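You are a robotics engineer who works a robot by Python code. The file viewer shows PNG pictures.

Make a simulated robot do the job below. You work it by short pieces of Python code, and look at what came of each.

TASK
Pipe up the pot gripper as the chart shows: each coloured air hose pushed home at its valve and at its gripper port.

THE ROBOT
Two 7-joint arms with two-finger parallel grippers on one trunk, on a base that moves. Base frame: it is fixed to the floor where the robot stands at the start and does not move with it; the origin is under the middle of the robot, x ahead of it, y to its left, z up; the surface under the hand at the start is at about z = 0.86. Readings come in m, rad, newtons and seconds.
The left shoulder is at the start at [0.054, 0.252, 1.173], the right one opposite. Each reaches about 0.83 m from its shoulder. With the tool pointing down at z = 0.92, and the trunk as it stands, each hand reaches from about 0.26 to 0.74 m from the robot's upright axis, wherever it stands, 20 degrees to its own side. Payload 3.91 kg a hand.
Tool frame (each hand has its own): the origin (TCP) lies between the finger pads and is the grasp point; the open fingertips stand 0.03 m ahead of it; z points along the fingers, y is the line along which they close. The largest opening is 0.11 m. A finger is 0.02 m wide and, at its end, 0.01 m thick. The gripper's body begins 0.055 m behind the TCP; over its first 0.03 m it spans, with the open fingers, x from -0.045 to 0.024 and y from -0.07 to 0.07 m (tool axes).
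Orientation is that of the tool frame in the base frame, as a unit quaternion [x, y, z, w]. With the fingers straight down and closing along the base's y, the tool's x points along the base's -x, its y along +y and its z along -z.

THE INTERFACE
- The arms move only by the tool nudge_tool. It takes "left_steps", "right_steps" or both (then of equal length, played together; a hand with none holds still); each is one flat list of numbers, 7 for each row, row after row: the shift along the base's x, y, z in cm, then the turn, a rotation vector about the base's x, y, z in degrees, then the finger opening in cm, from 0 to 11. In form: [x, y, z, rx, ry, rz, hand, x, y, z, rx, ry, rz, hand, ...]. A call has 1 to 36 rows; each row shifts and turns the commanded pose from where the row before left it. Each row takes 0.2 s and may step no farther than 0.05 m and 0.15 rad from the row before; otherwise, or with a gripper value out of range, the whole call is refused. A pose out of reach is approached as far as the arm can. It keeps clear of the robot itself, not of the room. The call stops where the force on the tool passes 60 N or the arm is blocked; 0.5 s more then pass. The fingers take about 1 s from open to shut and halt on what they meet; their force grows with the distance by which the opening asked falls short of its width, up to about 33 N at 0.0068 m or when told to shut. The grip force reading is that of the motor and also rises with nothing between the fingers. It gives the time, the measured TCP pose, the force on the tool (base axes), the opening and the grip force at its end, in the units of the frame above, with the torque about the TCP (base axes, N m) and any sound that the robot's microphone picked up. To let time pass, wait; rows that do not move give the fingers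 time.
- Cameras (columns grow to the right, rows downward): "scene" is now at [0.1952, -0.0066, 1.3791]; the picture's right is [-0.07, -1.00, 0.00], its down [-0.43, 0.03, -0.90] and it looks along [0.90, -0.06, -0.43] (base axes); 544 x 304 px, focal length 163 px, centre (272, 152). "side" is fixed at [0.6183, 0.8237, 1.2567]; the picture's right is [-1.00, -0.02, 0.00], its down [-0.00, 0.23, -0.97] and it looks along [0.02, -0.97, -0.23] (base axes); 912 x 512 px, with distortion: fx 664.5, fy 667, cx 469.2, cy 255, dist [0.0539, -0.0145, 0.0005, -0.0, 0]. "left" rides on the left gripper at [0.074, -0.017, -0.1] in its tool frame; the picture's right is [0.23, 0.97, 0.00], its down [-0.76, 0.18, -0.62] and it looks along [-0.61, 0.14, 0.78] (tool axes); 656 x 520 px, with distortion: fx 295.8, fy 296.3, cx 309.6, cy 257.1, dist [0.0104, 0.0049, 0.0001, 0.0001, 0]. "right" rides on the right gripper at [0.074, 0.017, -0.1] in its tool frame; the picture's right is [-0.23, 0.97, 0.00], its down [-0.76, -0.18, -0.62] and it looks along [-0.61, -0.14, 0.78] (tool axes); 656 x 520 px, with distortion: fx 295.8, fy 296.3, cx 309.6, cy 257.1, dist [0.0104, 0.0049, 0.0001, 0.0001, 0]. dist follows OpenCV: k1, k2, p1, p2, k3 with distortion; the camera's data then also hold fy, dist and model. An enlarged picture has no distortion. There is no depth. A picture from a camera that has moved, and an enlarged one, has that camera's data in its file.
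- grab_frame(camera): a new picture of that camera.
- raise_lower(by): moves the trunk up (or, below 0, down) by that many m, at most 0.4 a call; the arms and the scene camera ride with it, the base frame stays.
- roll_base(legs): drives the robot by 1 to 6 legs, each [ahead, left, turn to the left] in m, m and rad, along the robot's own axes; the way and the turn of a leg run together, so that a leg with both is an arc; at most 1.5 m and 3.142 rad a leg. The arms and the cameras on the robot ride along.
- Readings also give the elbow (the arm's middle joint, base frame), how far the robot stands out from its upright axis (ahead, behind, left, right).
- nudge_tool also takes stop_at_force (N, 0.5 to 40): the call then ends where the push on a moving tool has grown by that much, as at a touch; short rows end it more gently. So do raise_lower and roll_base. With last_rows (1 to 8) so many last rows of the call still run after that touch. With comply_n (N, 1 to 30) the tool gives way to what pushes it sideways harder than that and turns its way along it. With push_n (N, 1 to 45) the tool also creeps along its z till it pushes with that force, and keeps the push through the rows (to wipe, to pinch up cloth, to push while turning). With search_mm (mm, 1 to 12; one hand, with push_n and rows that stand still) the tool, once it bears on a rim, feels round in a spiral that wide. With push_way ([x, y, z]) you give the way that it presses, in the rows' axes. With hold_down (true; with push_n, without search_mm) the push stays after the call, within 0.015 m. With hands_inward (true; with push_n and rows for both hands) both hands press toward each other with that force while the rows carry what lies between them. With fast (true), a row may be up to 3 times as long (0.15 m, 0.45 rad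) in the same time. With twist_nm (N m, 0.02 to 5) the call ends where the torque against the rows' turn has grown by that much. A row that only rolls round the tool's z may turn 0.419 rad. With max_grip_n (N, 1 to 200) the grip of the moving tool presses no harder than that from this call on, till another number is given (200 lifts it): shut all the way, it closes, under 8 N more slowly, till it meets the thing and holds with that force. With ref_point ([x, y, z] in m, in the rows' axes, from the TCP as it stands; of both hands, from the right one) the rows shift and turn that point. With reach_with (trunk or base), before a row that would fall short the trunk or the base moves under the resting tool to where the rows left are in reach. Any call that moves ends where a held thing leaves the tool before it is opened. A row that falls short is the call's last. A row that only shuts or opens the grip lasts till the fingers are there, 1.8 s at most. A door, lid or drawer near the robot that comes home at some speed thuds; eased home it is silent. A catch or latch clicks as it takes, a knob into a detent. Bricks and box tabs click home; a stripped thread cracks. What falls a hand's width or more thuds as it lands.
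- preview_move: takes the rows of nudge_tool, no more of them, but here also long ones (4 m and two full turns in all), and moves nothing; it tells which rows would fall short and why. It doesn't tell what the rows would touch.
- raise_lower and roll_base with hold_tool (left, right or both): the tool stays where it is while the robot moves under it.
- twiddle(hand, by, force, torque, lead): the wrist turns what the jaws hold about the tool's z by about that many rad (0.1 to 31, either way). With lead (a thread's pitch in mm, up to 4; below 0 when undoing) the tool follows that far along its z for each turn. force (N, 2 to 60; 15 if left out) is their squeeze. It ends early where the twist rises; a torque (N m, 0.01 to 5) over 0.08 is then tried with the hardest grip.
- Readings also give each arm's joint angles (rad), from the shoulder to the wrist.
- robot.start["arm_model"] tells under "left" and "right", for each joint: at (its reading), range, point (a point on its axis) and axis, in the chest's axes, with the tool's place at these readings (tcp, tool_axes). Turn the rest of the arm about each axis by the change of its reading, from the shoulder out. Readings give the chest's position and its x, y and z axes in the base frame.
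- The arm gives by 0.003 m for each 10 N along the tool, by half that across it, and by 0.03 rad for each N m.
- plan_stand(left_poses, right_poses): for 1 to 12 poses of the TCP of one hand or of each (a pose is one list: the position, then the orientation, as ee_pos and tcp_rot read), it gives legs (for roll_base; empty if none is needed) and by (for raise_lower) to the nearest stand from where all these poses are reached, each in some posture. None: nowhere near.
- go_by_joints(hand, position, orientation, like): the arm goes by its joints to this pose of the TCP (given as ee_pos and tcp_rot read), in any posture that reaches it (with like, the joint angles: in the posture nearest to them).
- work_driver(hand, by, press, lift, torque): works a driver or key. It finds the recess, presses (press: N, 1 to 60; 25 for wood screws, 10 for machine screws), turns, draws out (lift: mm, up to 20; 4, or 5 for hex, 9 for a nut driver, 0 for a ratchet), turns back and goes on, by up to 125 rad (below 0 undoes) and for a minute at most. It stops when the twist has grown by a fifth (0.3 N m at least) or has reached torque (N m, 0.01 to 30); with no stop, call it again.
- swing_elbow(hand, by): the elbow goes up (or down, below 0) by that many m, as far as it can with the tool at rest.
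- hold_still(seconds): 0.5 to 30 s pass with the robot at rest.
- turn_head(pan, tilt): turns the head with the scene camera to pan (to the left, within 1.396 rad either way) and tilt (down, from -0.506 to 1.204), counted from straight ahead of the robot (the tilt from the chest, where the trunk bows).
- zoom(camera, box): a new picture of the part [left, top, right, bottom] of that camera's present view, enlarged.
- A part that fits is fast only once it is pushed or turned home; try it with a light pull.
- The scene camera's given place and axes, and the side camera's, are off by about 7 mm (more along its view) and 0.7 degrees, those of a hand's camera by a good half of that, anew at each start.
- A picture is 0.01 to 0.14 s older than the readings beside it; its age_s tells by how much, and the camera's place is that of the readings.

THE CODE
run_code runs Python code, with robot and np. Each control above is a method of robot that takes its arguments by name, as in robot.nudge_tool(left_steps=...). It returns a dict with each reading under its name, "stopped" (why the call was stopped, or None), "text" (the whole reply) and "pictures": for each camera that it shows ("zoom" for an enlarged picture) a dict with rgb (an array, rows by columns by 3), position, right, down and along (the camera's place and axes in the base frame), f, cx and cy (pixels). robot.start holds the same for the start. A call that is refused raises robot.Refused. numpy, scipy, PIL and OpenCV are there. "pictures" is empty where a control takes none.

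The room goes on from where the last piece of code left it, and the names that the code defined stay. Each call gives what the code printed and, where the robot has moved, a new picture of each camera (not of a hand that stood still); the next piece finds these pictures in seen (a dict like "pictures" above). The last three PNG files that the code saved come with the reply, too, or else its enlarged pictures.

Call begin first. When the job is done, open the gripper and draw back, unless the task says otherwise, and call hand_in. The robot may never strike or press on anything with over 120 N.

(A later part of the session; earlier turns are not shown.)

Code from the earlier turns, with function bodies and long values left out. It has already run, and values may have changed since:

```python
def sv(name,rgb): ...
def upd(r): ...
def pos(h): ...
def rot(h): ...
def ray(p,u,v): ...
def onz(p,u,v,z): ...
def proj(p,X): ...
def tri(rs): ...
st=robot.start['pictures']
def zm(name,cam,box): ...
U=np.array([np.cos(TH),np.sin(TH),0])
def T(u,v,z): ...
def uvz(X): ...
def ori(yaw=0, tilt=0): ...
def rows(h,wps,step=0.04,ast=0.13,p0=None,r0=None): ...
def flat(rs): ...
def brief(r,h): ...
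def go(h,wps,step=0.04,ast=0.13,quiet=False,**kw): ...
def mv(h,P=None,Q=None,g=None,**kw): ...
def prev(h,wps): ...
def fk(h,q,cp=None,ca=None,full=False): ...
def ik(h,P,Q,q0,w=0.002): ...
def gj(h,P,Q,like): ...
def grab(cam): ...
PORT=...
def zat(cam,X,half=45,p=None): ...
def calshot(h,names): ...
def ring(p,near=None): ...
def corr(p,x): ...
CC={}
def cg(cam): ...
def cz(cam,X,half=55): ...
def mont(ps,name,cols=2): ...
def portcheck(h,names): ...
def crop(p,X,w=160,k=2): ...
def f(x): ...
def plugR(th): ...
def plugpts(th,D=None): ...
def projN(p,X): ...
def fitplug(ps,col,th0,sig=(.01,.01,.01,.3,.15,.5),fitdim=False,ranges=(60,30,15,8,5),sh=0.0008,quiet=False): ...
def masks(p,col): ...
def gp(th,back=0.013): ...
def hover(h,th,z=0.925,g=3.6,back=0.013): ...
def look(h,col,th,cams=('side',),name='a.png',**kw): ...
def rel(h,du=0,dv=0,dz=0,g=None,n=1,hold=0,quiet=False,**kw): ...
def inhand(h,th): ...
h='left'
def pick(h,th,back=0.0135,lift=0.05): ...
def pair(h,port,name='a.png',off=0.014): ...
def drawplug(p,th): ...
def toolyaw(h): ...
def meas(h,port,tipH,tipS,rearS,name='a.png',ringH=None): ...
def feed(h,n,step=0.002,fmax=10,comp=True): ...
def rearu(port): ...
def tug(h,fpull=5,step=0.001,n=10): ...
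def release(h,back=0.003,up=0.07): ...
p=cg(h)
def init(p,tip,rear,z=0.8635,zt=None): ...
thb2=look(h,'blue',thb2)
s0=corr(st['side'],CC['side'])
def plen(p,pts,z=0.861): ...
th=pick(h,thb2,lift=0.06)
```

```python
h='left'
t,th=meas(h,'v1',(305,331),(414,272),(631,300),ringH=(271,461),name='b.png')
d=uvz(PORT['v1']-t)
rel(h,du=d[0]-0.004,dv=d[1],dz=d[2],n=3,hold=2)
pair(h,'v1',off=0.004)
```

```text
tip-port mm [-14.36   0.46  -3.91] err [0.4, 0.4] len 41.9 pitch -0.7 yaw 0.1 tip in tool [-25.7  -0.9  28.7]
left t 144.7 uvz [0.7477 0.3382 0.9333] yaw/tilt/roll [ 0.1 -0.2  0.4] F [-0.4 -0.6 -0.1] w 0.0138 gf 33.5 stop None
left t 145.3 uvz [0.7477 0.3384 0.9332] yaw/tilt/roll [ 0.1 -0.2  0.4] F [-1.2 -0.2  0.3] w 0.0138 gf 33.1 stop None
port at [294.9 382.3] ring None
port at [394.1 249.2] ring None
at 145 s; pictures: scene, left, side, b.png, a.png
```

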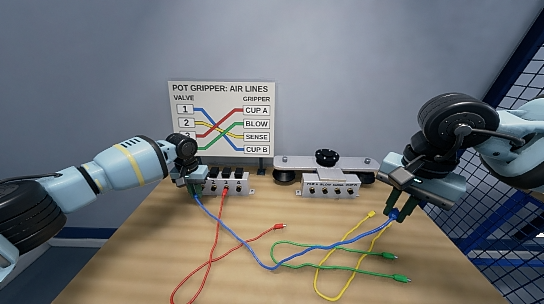

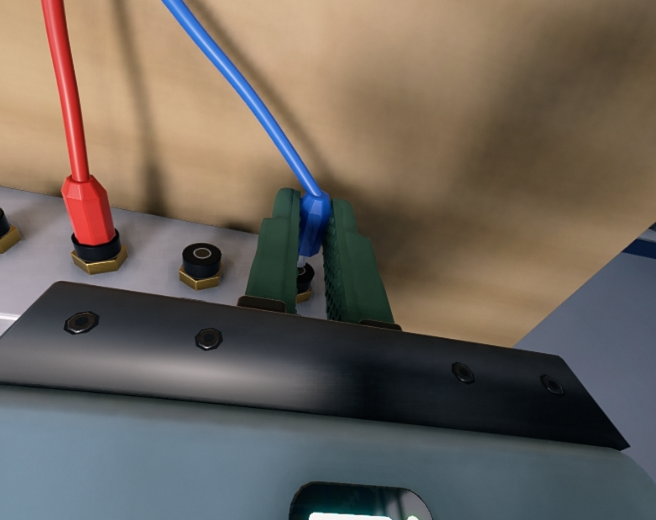

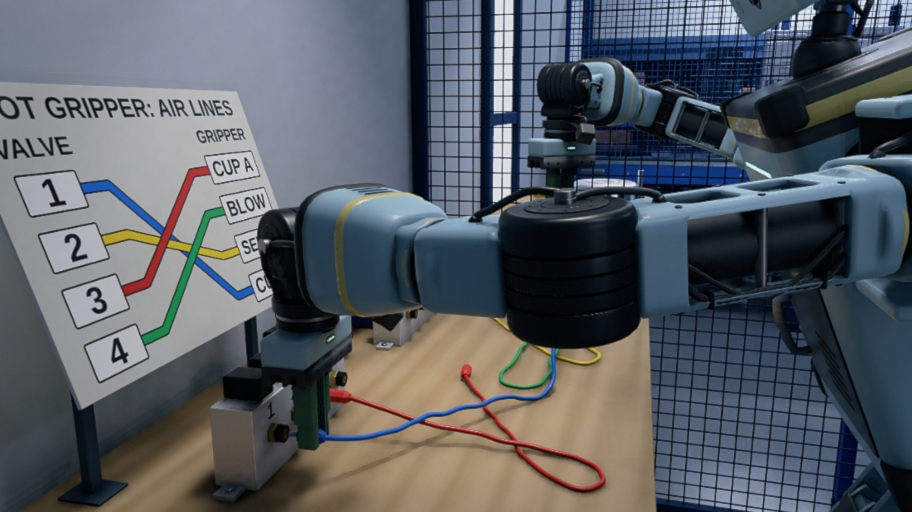

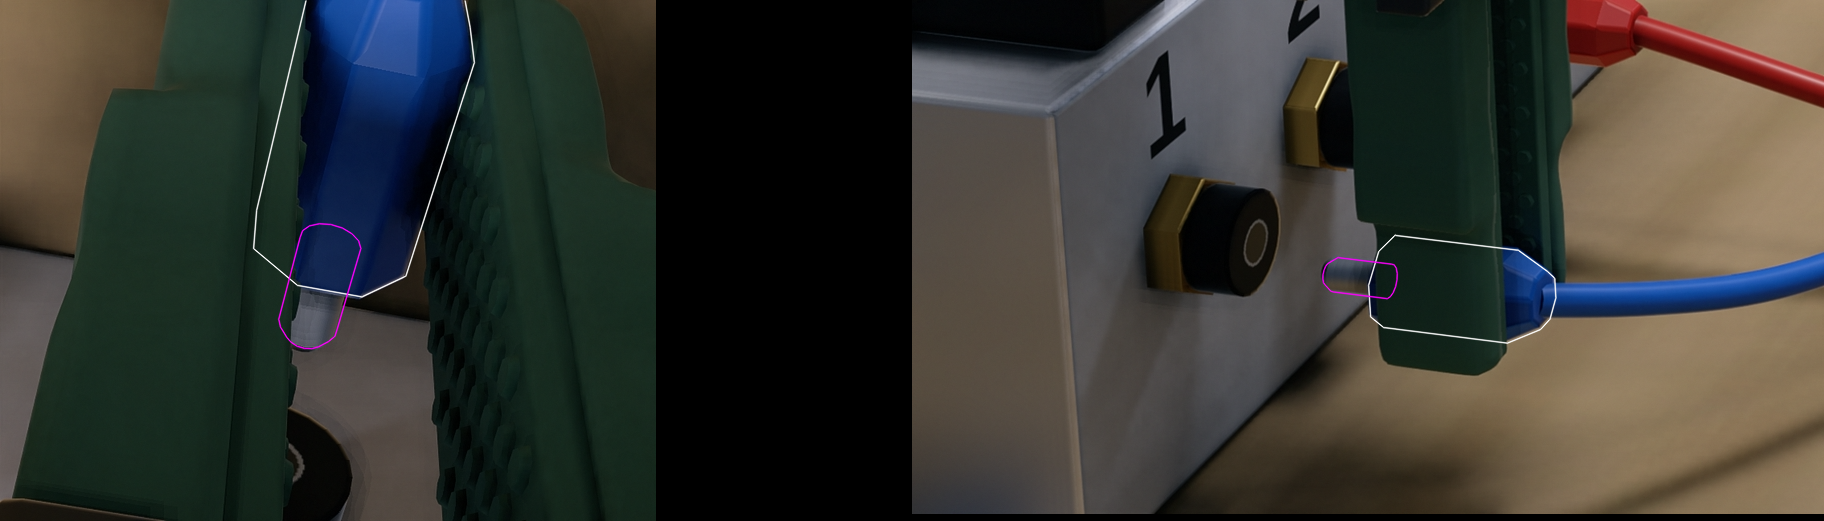

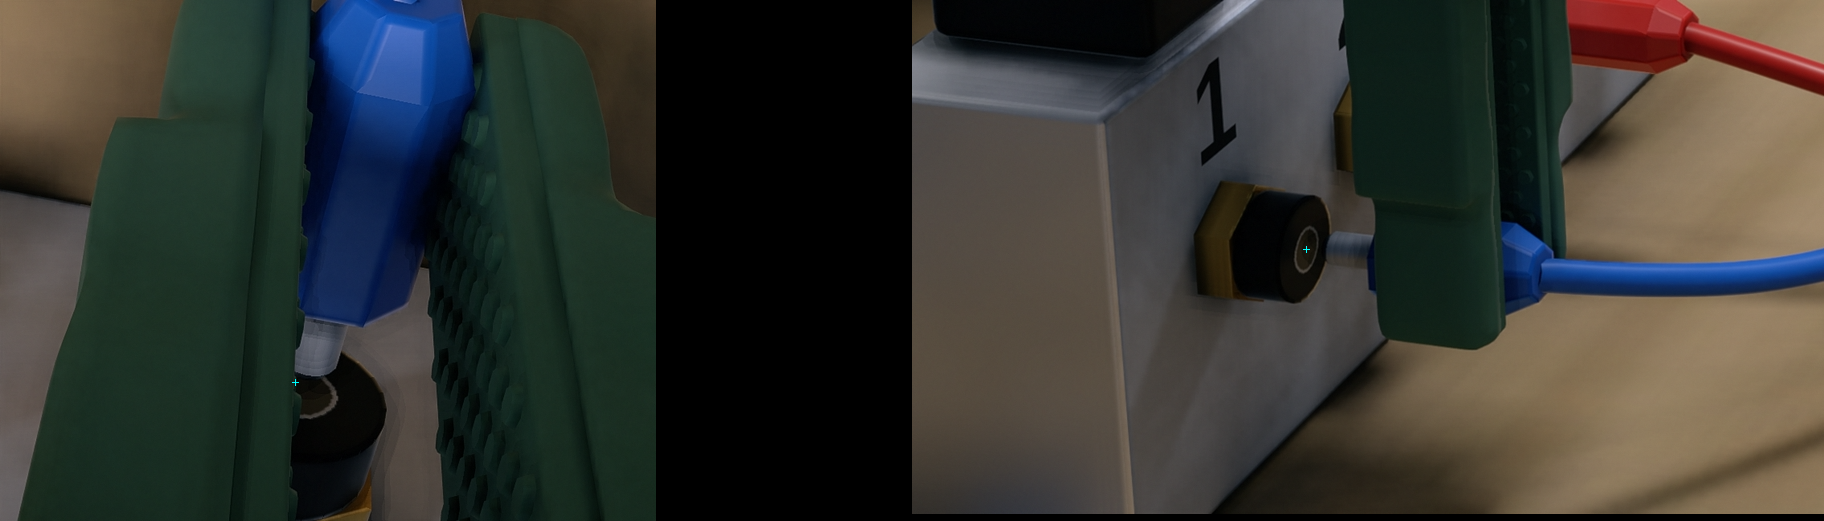

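```python
t,th=meas(h,'v1',(308,357),(414,246),(631,274),ringH=(301,394),name='b.png')
d=uvz(PORT['v1']-t)
rel(h,du=0.002,dv=d[1],dz=d[2],hold=2)
r=feed(h,12,step=0.0018,fmax=17)
pair(h,'v1',off=0.0)
```

```text
tip-port mm [-4.52 -0.25  0.59] err [0.8, 0.8] len 41.8 pitch -0.9 yaw 0.1 tip in tool [-25.3  -0.6  27.5]
left t 145.9 uvz [0.7485 0.3372 0.9341] yaw/tilt/roll [ 0.1 -0.2  0.4] F [-0.5 -0.6 -0.9] w 0.0138 gf 32.7 stop None
0 [751.6 337.4 933.9] F [-0.1 -0.1 -0.2] Tq [-0.    0.02  0.01] 0.0138 []
1 [752.6 338.4 933.7] F [-1.4 -0.  -2. ] Tq [-0.    0.11  0.02] 0.0138 []
2 [754.6 337.4 934. ] F [-2.6 -0.5 -2.8] Tq [-0.04  0.11 -0.03] 0.0138 []
3 [756.6 337.2 933. ] F [-3.5 -0.2 -1.4] Tq [-0.    0.11  0.01] 0.0138 []
4 [757.7 338.1 933.7] F [-5.7 -1.8 -1.2] Tq [-0.06  0.17 -0.04] 0.0138 []
5 [758.1 338.  933.7] F [-7.1 -0.8 -0.6] Tq [-0.03  0.2   0.02] 0.0138 []
6 [758.8 337.2 932.7] F [-9.2 -0.  -0.3] Tq [-0.02  0.22 -0.01] 0.0138 []
7 [760.7 337.6 933.3] F [-9.6 -0.3  1.2] Tq [-0.    0.19  0.01] 0.0138 []
8 [761.9 337.4 931.6] F [-9.1 -0.4  1.1] Tq [0.01 0.15 0.01] 0.0138 ['heard: snap']
left t 154.5 uvz [0.7619 0.3374 0.9316] yaw/tilt/roll [-0.  -0.5  0.4] F [-9.2 -0.9  1.3] w 0.0138 gf 33.4 stop None
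port at [300.2 362.6] ring None
port at [413.9 251.8] ring None
at 155 s; pictures: scene, left, side, b.png, a.png
```

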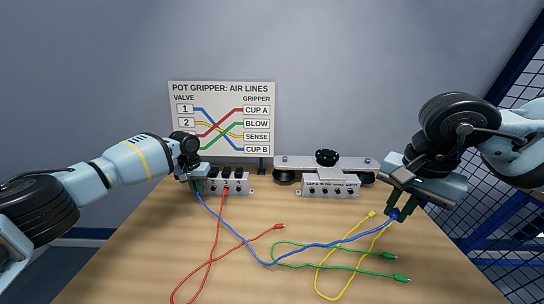

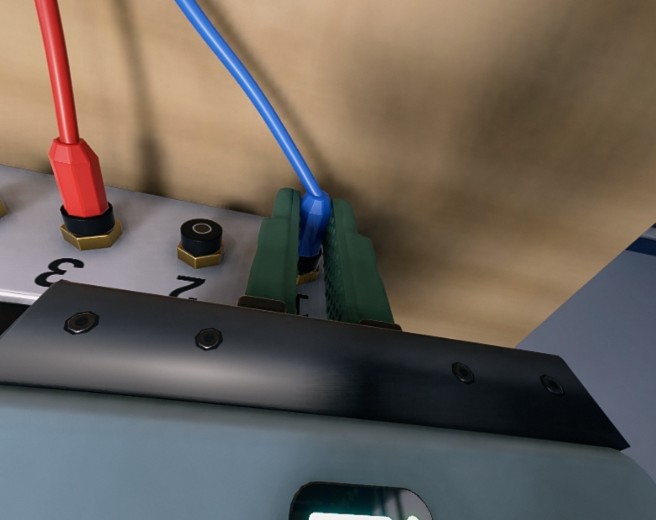

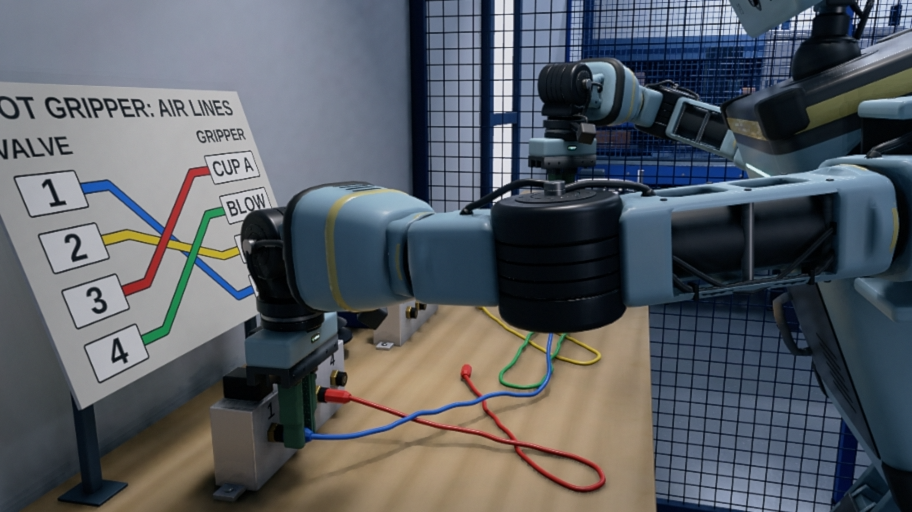

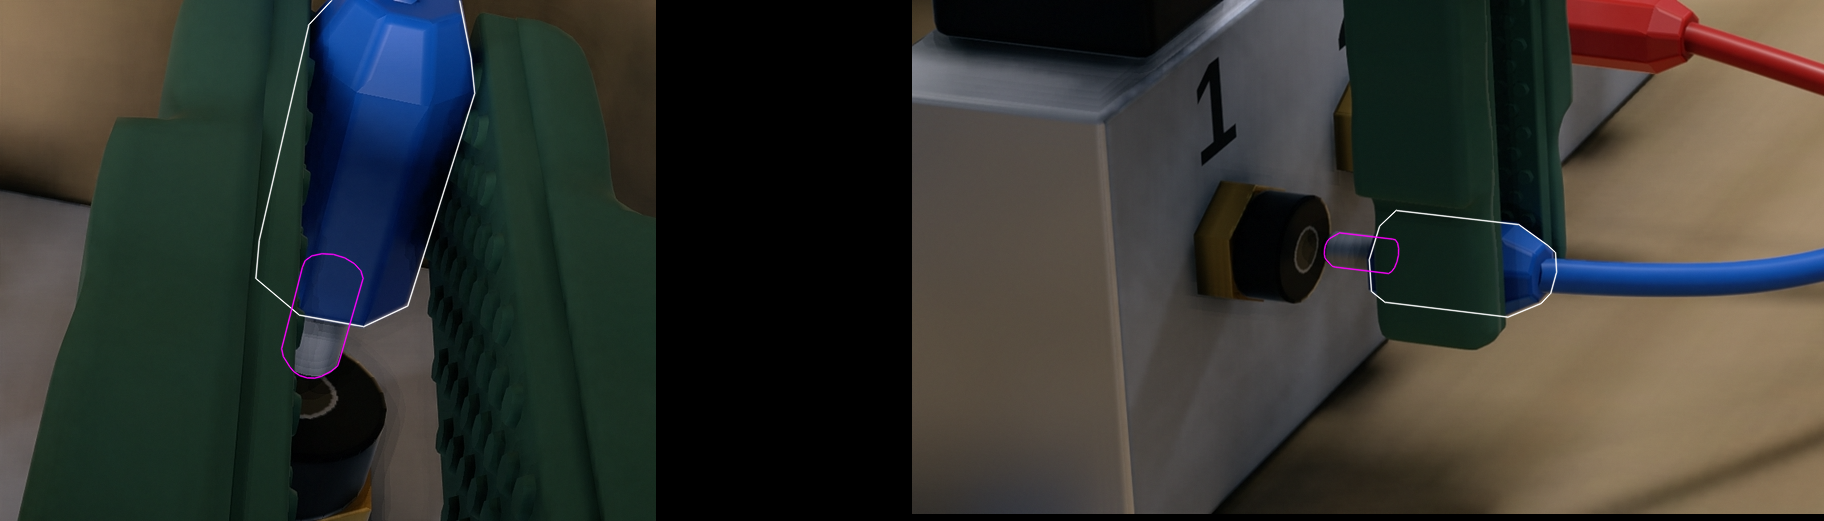

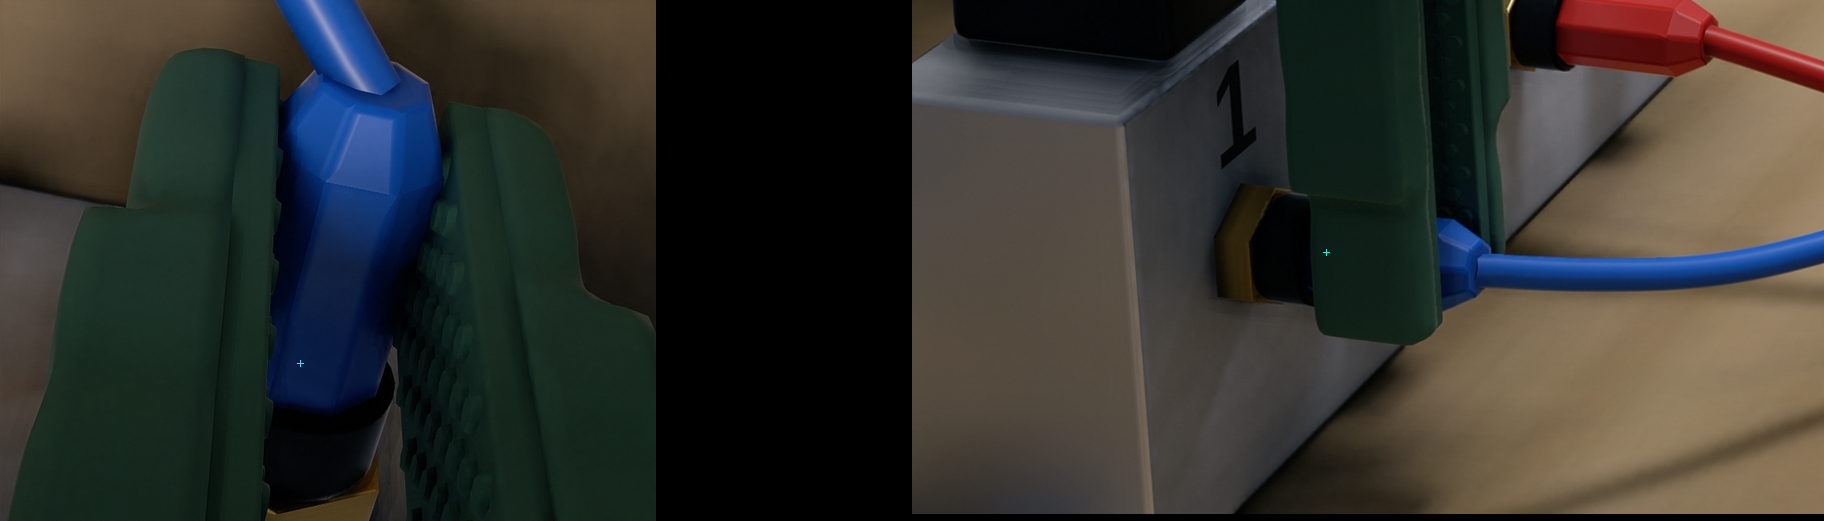

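```python
r=feed(h,5,step=0.001,fmax=15); F=tug(h,step=0.0015)
release(h,back=float(F[0])/2700)
sv('b.png',cz('side',PORT['v1']-U*0.01,76)['rgb'])
go('left',[(T(0.70,0.30,1.08),ori(0),3.6)])
go('right',[(T(0.46,-0.20,1.02),ori(-65),0)],step=0.02)
prev('left',[(T(0.635,0.03,1.0),ori(-95),None),(T(0.635,0.03,0.89),ori(-95),None),(T(0.70,-0.08,0.97),ori(0),None),(T(0.767,-0.102,0.933),ori(0),None)])
```

```text
0 [762.2 337.4 931.7] F [-11.6  -0.7   1.1] Tq [-0.02  0.18 -0.02] 0.0138 []
1 [762.3 337.4 931.7] F [-14.2  -0.6   1.4] Tq [-0.02  0.23  0.  ] 0.0138 []
2 [762.4 337.5 931.8] F [-17.   -0.5  -0.4] Tq [0.   0.27 0.01] 0.0138 []
tug [762.3 337.3 931.7] [-14.    0.8   1.5] []
tug [762.3 337.3 931.7] [-11.7   0.7  -0.6] []
tug [762.2 337.3 931.6] [-5.7  1.3 -1.1] []
tug [762.1 337.3 931.6] [-3.2  1.4 -1.3] []
tug [762.  337.4 931.4] [ 1.9  1.8 -1.4] []
tug [761.8 337.3 931.3] [ 7.1  1.7 -1.5] []
left t 163.7 uvz [0.7619 0.3374 0.9314] yaw/tilt/roll [-0.   0.2  0.4] F [ 2.8  0.8 -1.1] w 0.0138 gf 32.9 stop None
left t 167.1 uvz [0.7348 0.3373 1.0018] yaw/tilt/roll [ 0.1 -0.5  0.4] F [-0.3  0.2 -0.6] w 0.0315 gf 0.0 stop None
left t 168.2 uvz [0.6994 0.3007 1.0832] yaw/tilt/roll [-0.4  0.4 -0.1] F [ 0.8 -0.1  0.8] w 0.0355 gf 0.1 stop None
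right t 169.7 uvz [ 0.46   -0.2002  1.0216] yaw/tilt/roll [-64.8  -0.    0. ] F [ 0.3  0.1 -0.2] w 0.0139 gf 32.7 stop None
left hand would fall short: row 13, 14, 15 (row 13: the arm would meet the robot's body; short by 0.006 m and 0.052 rad; no clear posture reaches the last pose from here; it does with the base 0.071 m ahead and -0.071 to the left and the trunk moved by -0.15; with reach_with the robot looks for a place from which the rows are in reach)
at 170 s; pictures: scene, right, left, side, b.png
```

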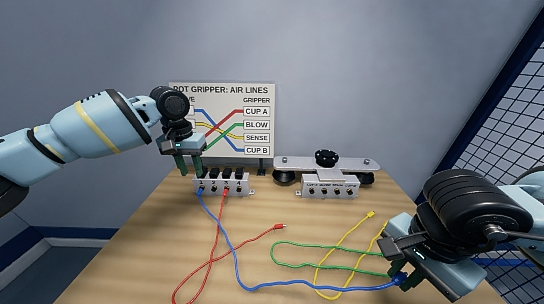

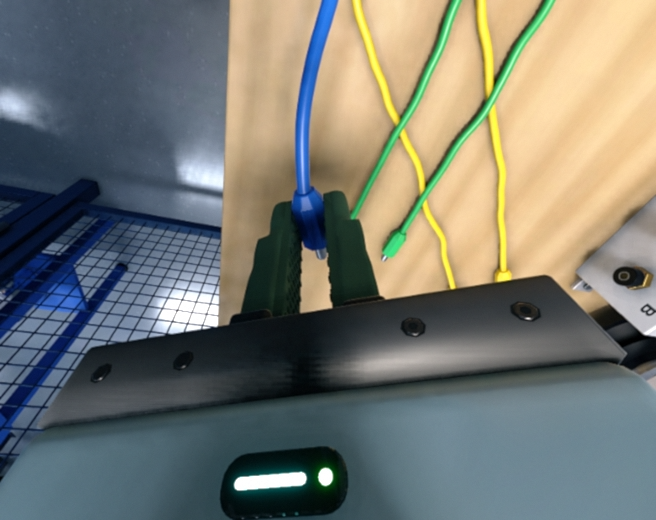

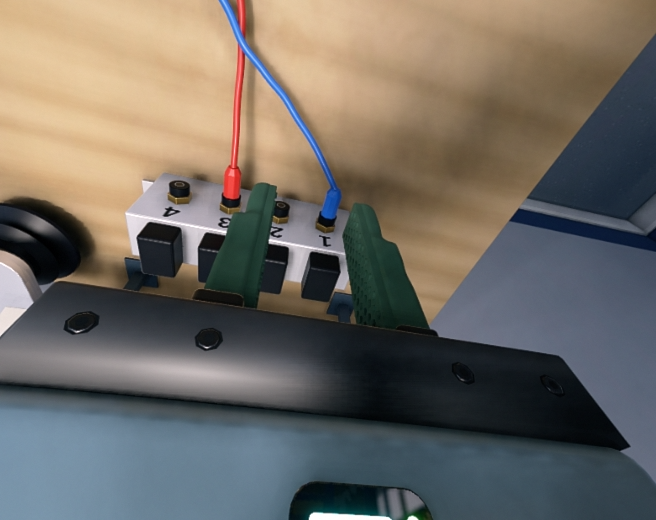

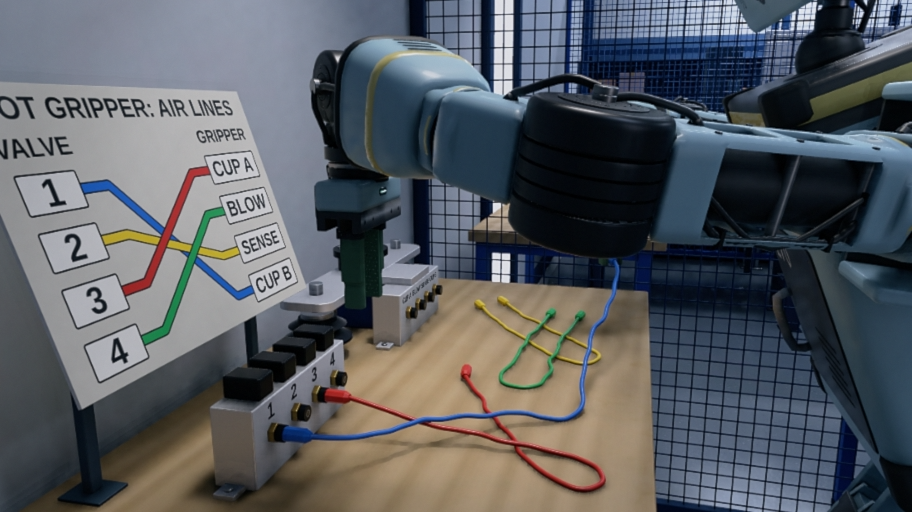

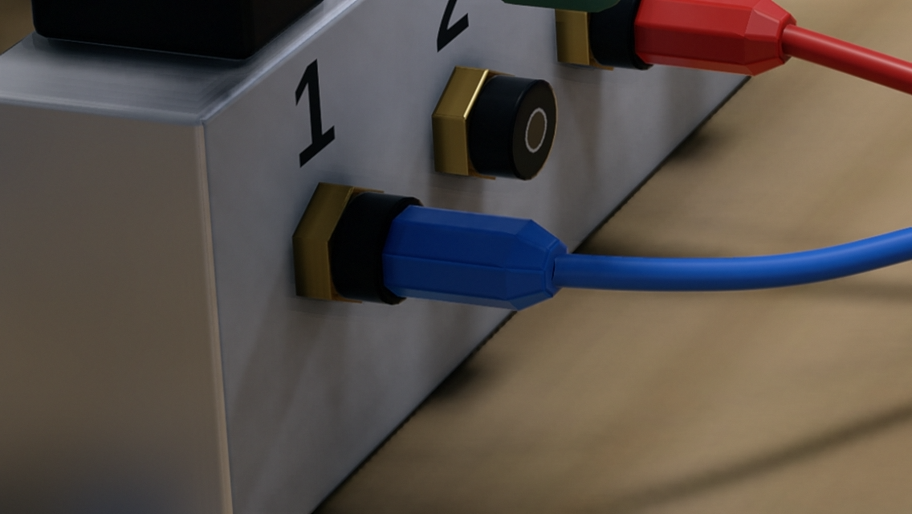

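```python
go('right',[(T(0.51,-0.25,1.02),ori(-55),0)],step=0.02)
go('left',[(T(0.62,0.30,1.10),ori(-30),3.6)])
r=upd(robot.roll_base(legs=[[0,-0.17,0]],hold_tool='right')); brief(r,'right'); brief(r,'left'); print(r['robot x, y, heading'],r['stands out'],r['right_joint angles'])
prev('left',[(T(0.635,0.03,1.0),ori(-95),None),(T(0.635,0.03,0.89),ori(-95),None),(T(0.70,-0.08,0.97),ori(0),None),(T(0.769,-0.102,0.933),ori(0),None)])
```

```text
right t 170.9 uvz [ 0.5098 -0.2506  1.0176] yaw/tilt/roll [-55.1  -0.3   0.1] F [ 0.   0.3 -0.3] w 0.0139 gf 33.1 stop None
left t 172.2 uvz [0.6215 0.301  1.0992] yaw/tilt/roll [-29.8   0.3  -0. ] F [ 0.5 -0.7  0.7] w 0.0355 gf 0.1 stop None
right t 176.2 uvz [ 0.5109 -0.249   1.0177] yaw/tilt/roll [-54.9  -0.3  -0. ] F [-0.4  0.3 -0.8] w 0.0139 gf 32.9 stop None
left t 176.2 uvz [0.622  0.1323 1.0976] yaw/tilt/roll [-29.6   0.3  -0.1] F [ 0.7 -0.1  0.6] w 0.0355 gf 0.0 stop None
[0.1014, -0.1431, -0.215] [0.545, 0.28, 0.548, 0.501] [2.131, 0.675, -1.642, 2.178, -1.445, 1.52, -0.681]
every row is in reach
at 176 s; pictures: scene, right, left, side
```

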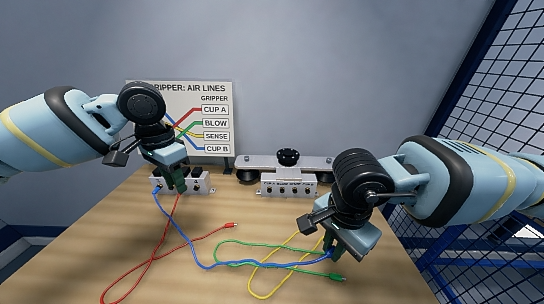

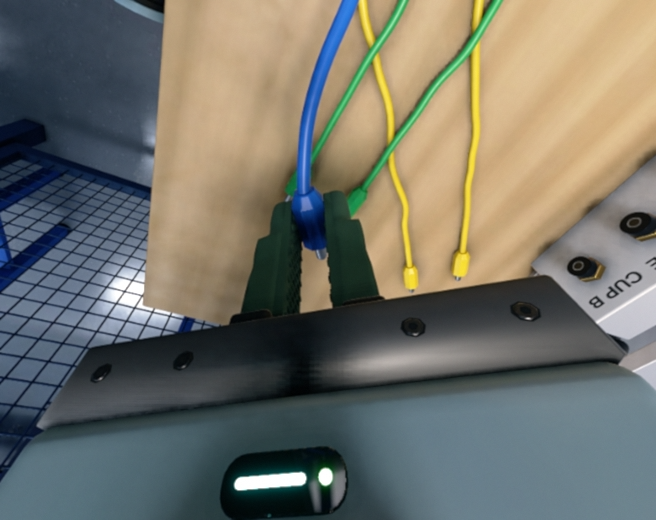

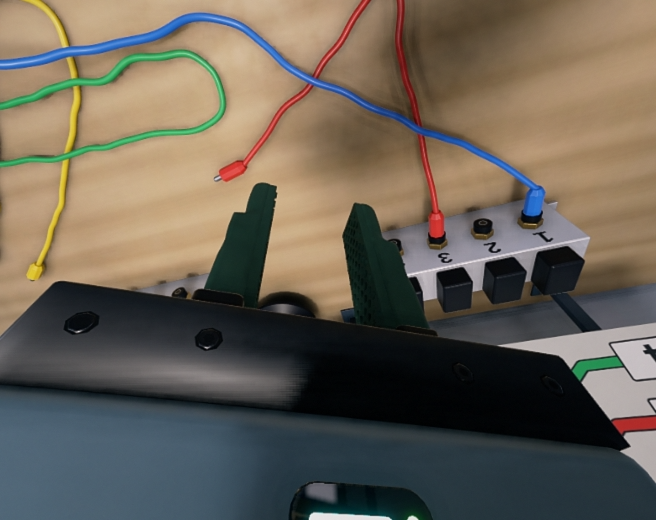

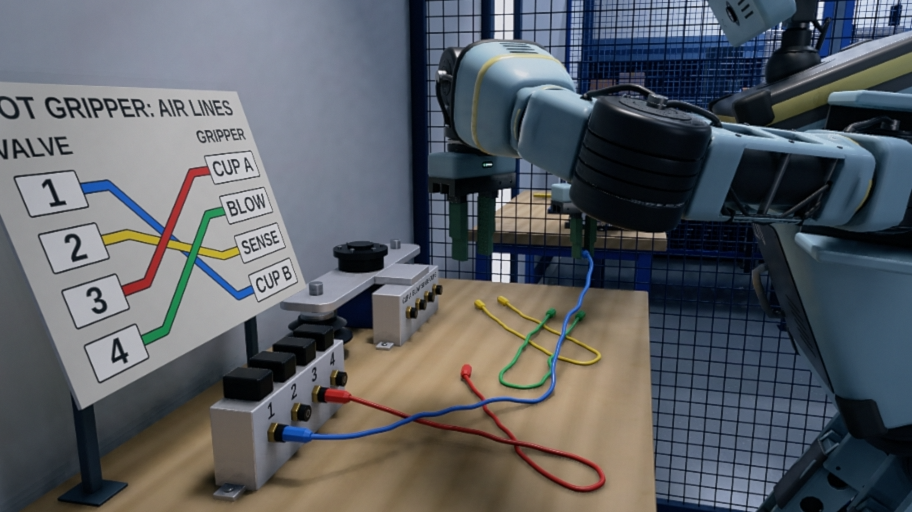

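```python
h='left'; p=cg(h)
thr2=init(p,(215,179),(245,165)); print(thr2,np.degrees(thr2[3]))
thr2=look(h,'red',thr2,name='b.png')
hover(h,thr2,z=0.93)
thr2=look(h,'red',thr2)
```

```text
[ 0.6565  0.0161  0.8635 -1.4372  0.      0.    ] -82.34637521607445
plug face uvz [0.6565 0.0162 0.865 ] yaw/pitch/roll [-80.3   0.4   0.2] n [98, 66] sd [0.51 0.68 1.16] [0.4 1.  1.8] shift [-0.1  0.  -1.2  1.1] 
left t 179.2 uvz [0.6526 0.0268 0.9307] yaw/tilt/roll [-80.4  -0.    0.3] F [ 0.2  0.2 -0.1] w 0.0355 gf 0.1 stop None
plug face uvz [0.6596 0.0182 0.8652] yaw/pitch/roll [-80.5  -0.2  -1.3] n [100, 50] sd [0.39 0.42 0.56] [0.3 1.4 1.2] shift [0.2 0.1 2.4 1.2]
at 180 s; pictures: scene, left, side, b.png, a.png
```

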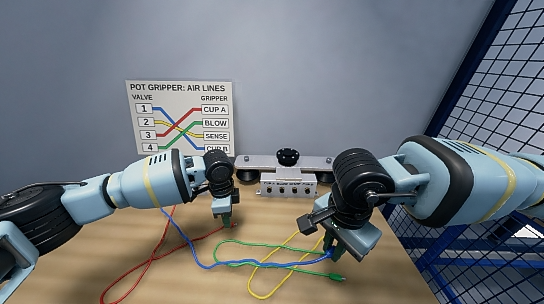

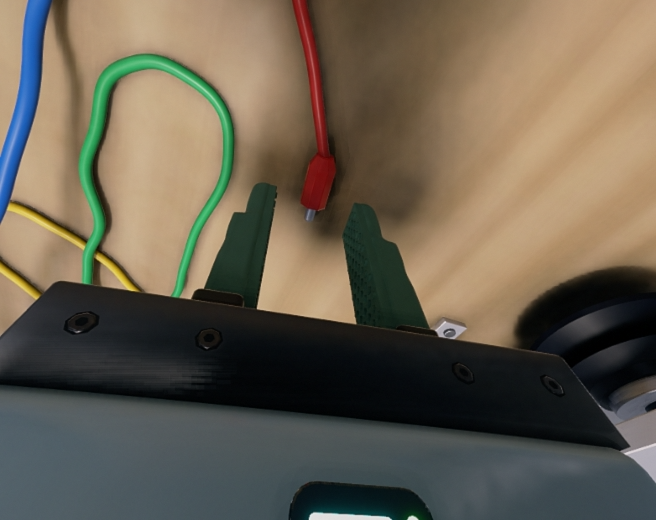

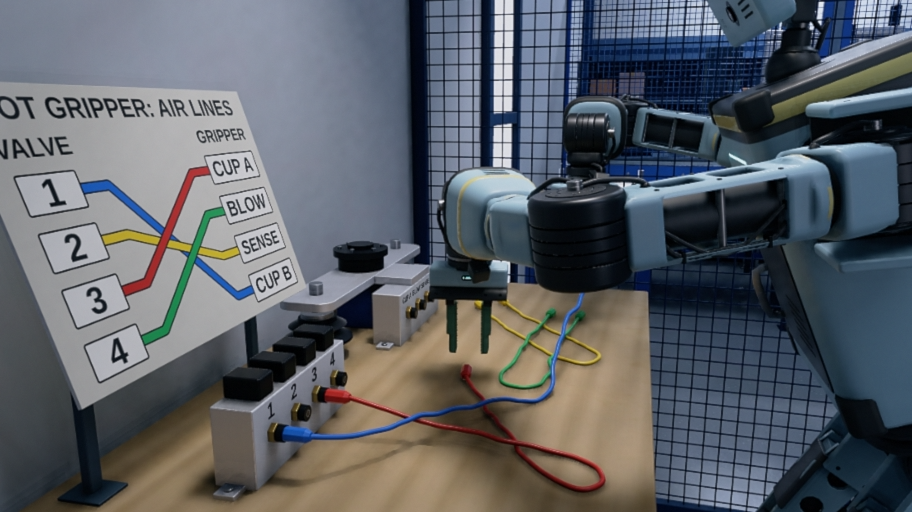

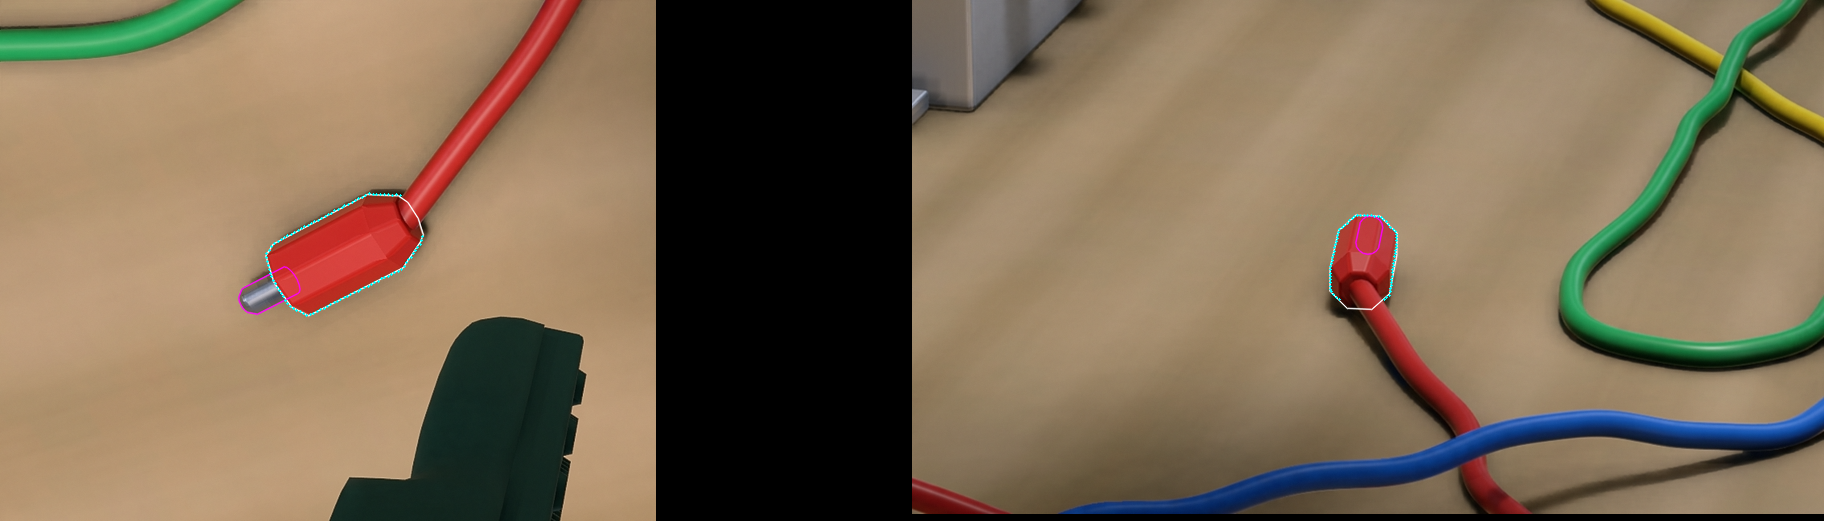

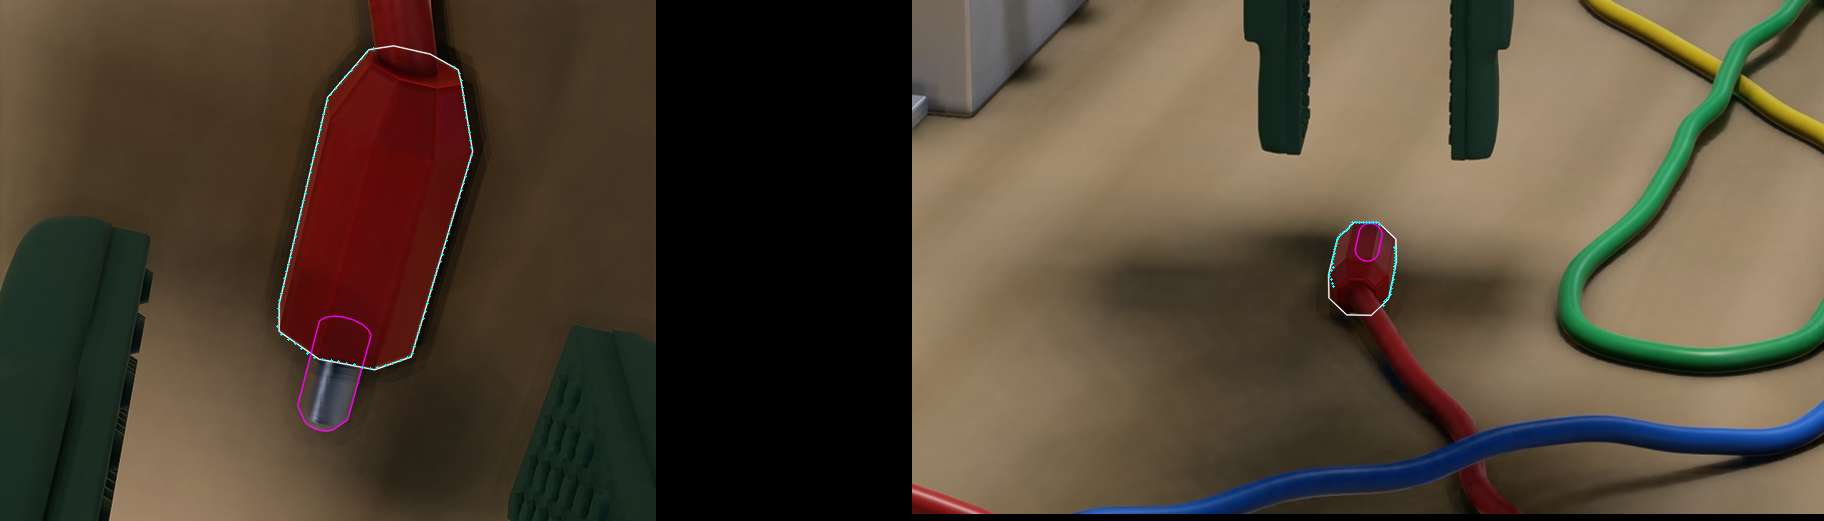

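```python
thr2[:2]=[0.6585,0.0168]
th=pick(h,thr2,lift=0.05)
go(h,[(T(0.69,-0.06,0.945),ori(-45),0),(T(0.715,-0.10,0.938),ori(-5),0),(T(0.737,-0.1018,0.9335),ori(0),0),(None,None,0)],step=0.015)
pair(h,'A')
```

```text
left t 182.2 uvz [0.6572 0.0304 0.8916] yaw/tilt/roll [-80.3  -0.1  -0.1] F [-0.8 -0.9  0.1] w 0.0353 gf 0.1 stop stopped in row 6 (left hand): the force on the tool changed by as much as was asked; the commanded pose now lies on the row's line, as far along as the tool got
   ! stopped in row 6 (left hand): the force on the tool changed by as much as was asked; the commanded pose now lies on the row's line, as far along as the tool got
left t 184.0 uvz [0.6565 0.0324 0.8896] yaw/tilt/roll [-80.4  -0.2  -0.2] F [-0.4 -0.1  0. ] w 0.0135 gf 33.1 stop None
left t 185.3 uvz [0.6586 0.0327 0.9419] yaw/tilt/roll [-80.3  -0.1  -0.1] F [ 1.1 -0.2  0. ] w 0.0135 gf 33.0 stop None
left t 188.9 uvz [ 0.735  -0.1046  0.9333] yaw/tilt/roll [-0.1  0.  -0.2] F [-1.1  0.3 -0.8] w 0.0135 gf 33.0 stop None
left t 189.5 uvz [ 0.7349 -0.1047  0.9333] yaw/tilt/roll [-0.1  0.  -0.2] F [-0.8 -0.4 -1.1] w 0.0135 gf 32.7 stop None
port at [275.8 448.6] ring None
port at [382.2 250.8] ring None
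at 189 s; pictures: scene, left, side, a.png
```

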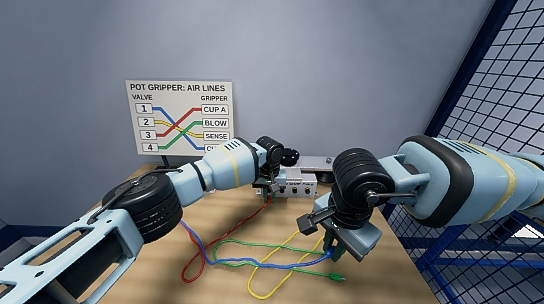

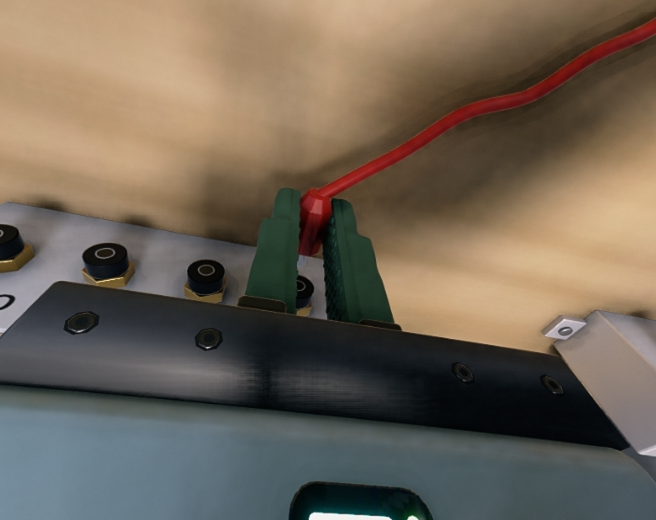

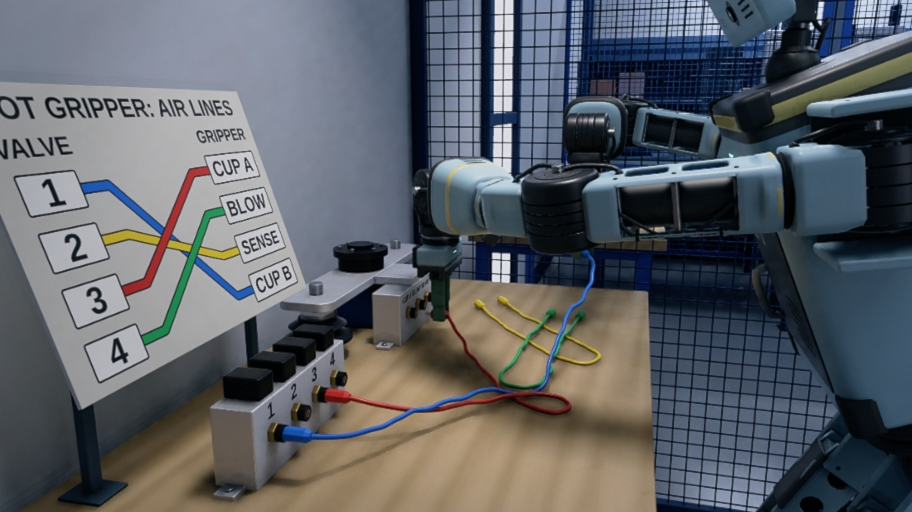

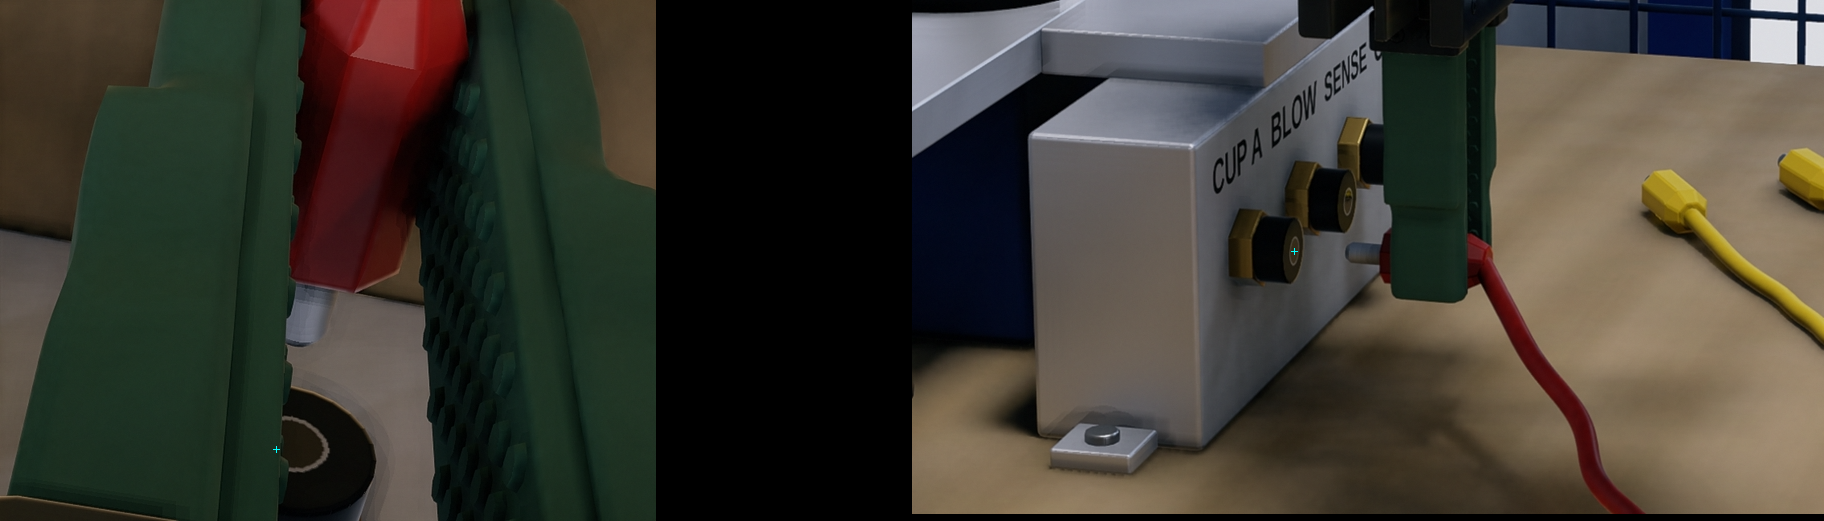

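```python
t,th=meas(h,'A',(300,327),(436,252),(576,261),ringH=(294,444),name='b.png')
d=uvz(PORT['A']-t)
rel(h,du=d[0]-0.004,dv=d[1],dz=d[2],n=3,hold=2)
pair(h,'A',off=0.004)
```

```text
tip-port mm [-15.63  -2.51  -0.03] err [0.4, 0.4] len 41.3 pitch -1.5 yaw -0.1 tip in tool [-26.8   0.6  28.3]
left t 190.5 uvz [ 0.7468 -0.1009  0.9307] yaw/tilt/roll [-0.1  0.  -0.2] F [ 0.1  0.3 -0.9] w 0.0135 gf 33.2 stop None
left t 191.1 uvz [ 0.7467 -0.1009  0.9307] yaw/tilt/roll [-0.1  0.  -0.2] F [ 0.3  0.2 -0.8] w 0.0135 gf 33.5 stop None
port at [295.8 383. ] ring None
port at [415.3 253.8] ring None
at 191 s; pictures: scene, left, side, b.png, a.png
```

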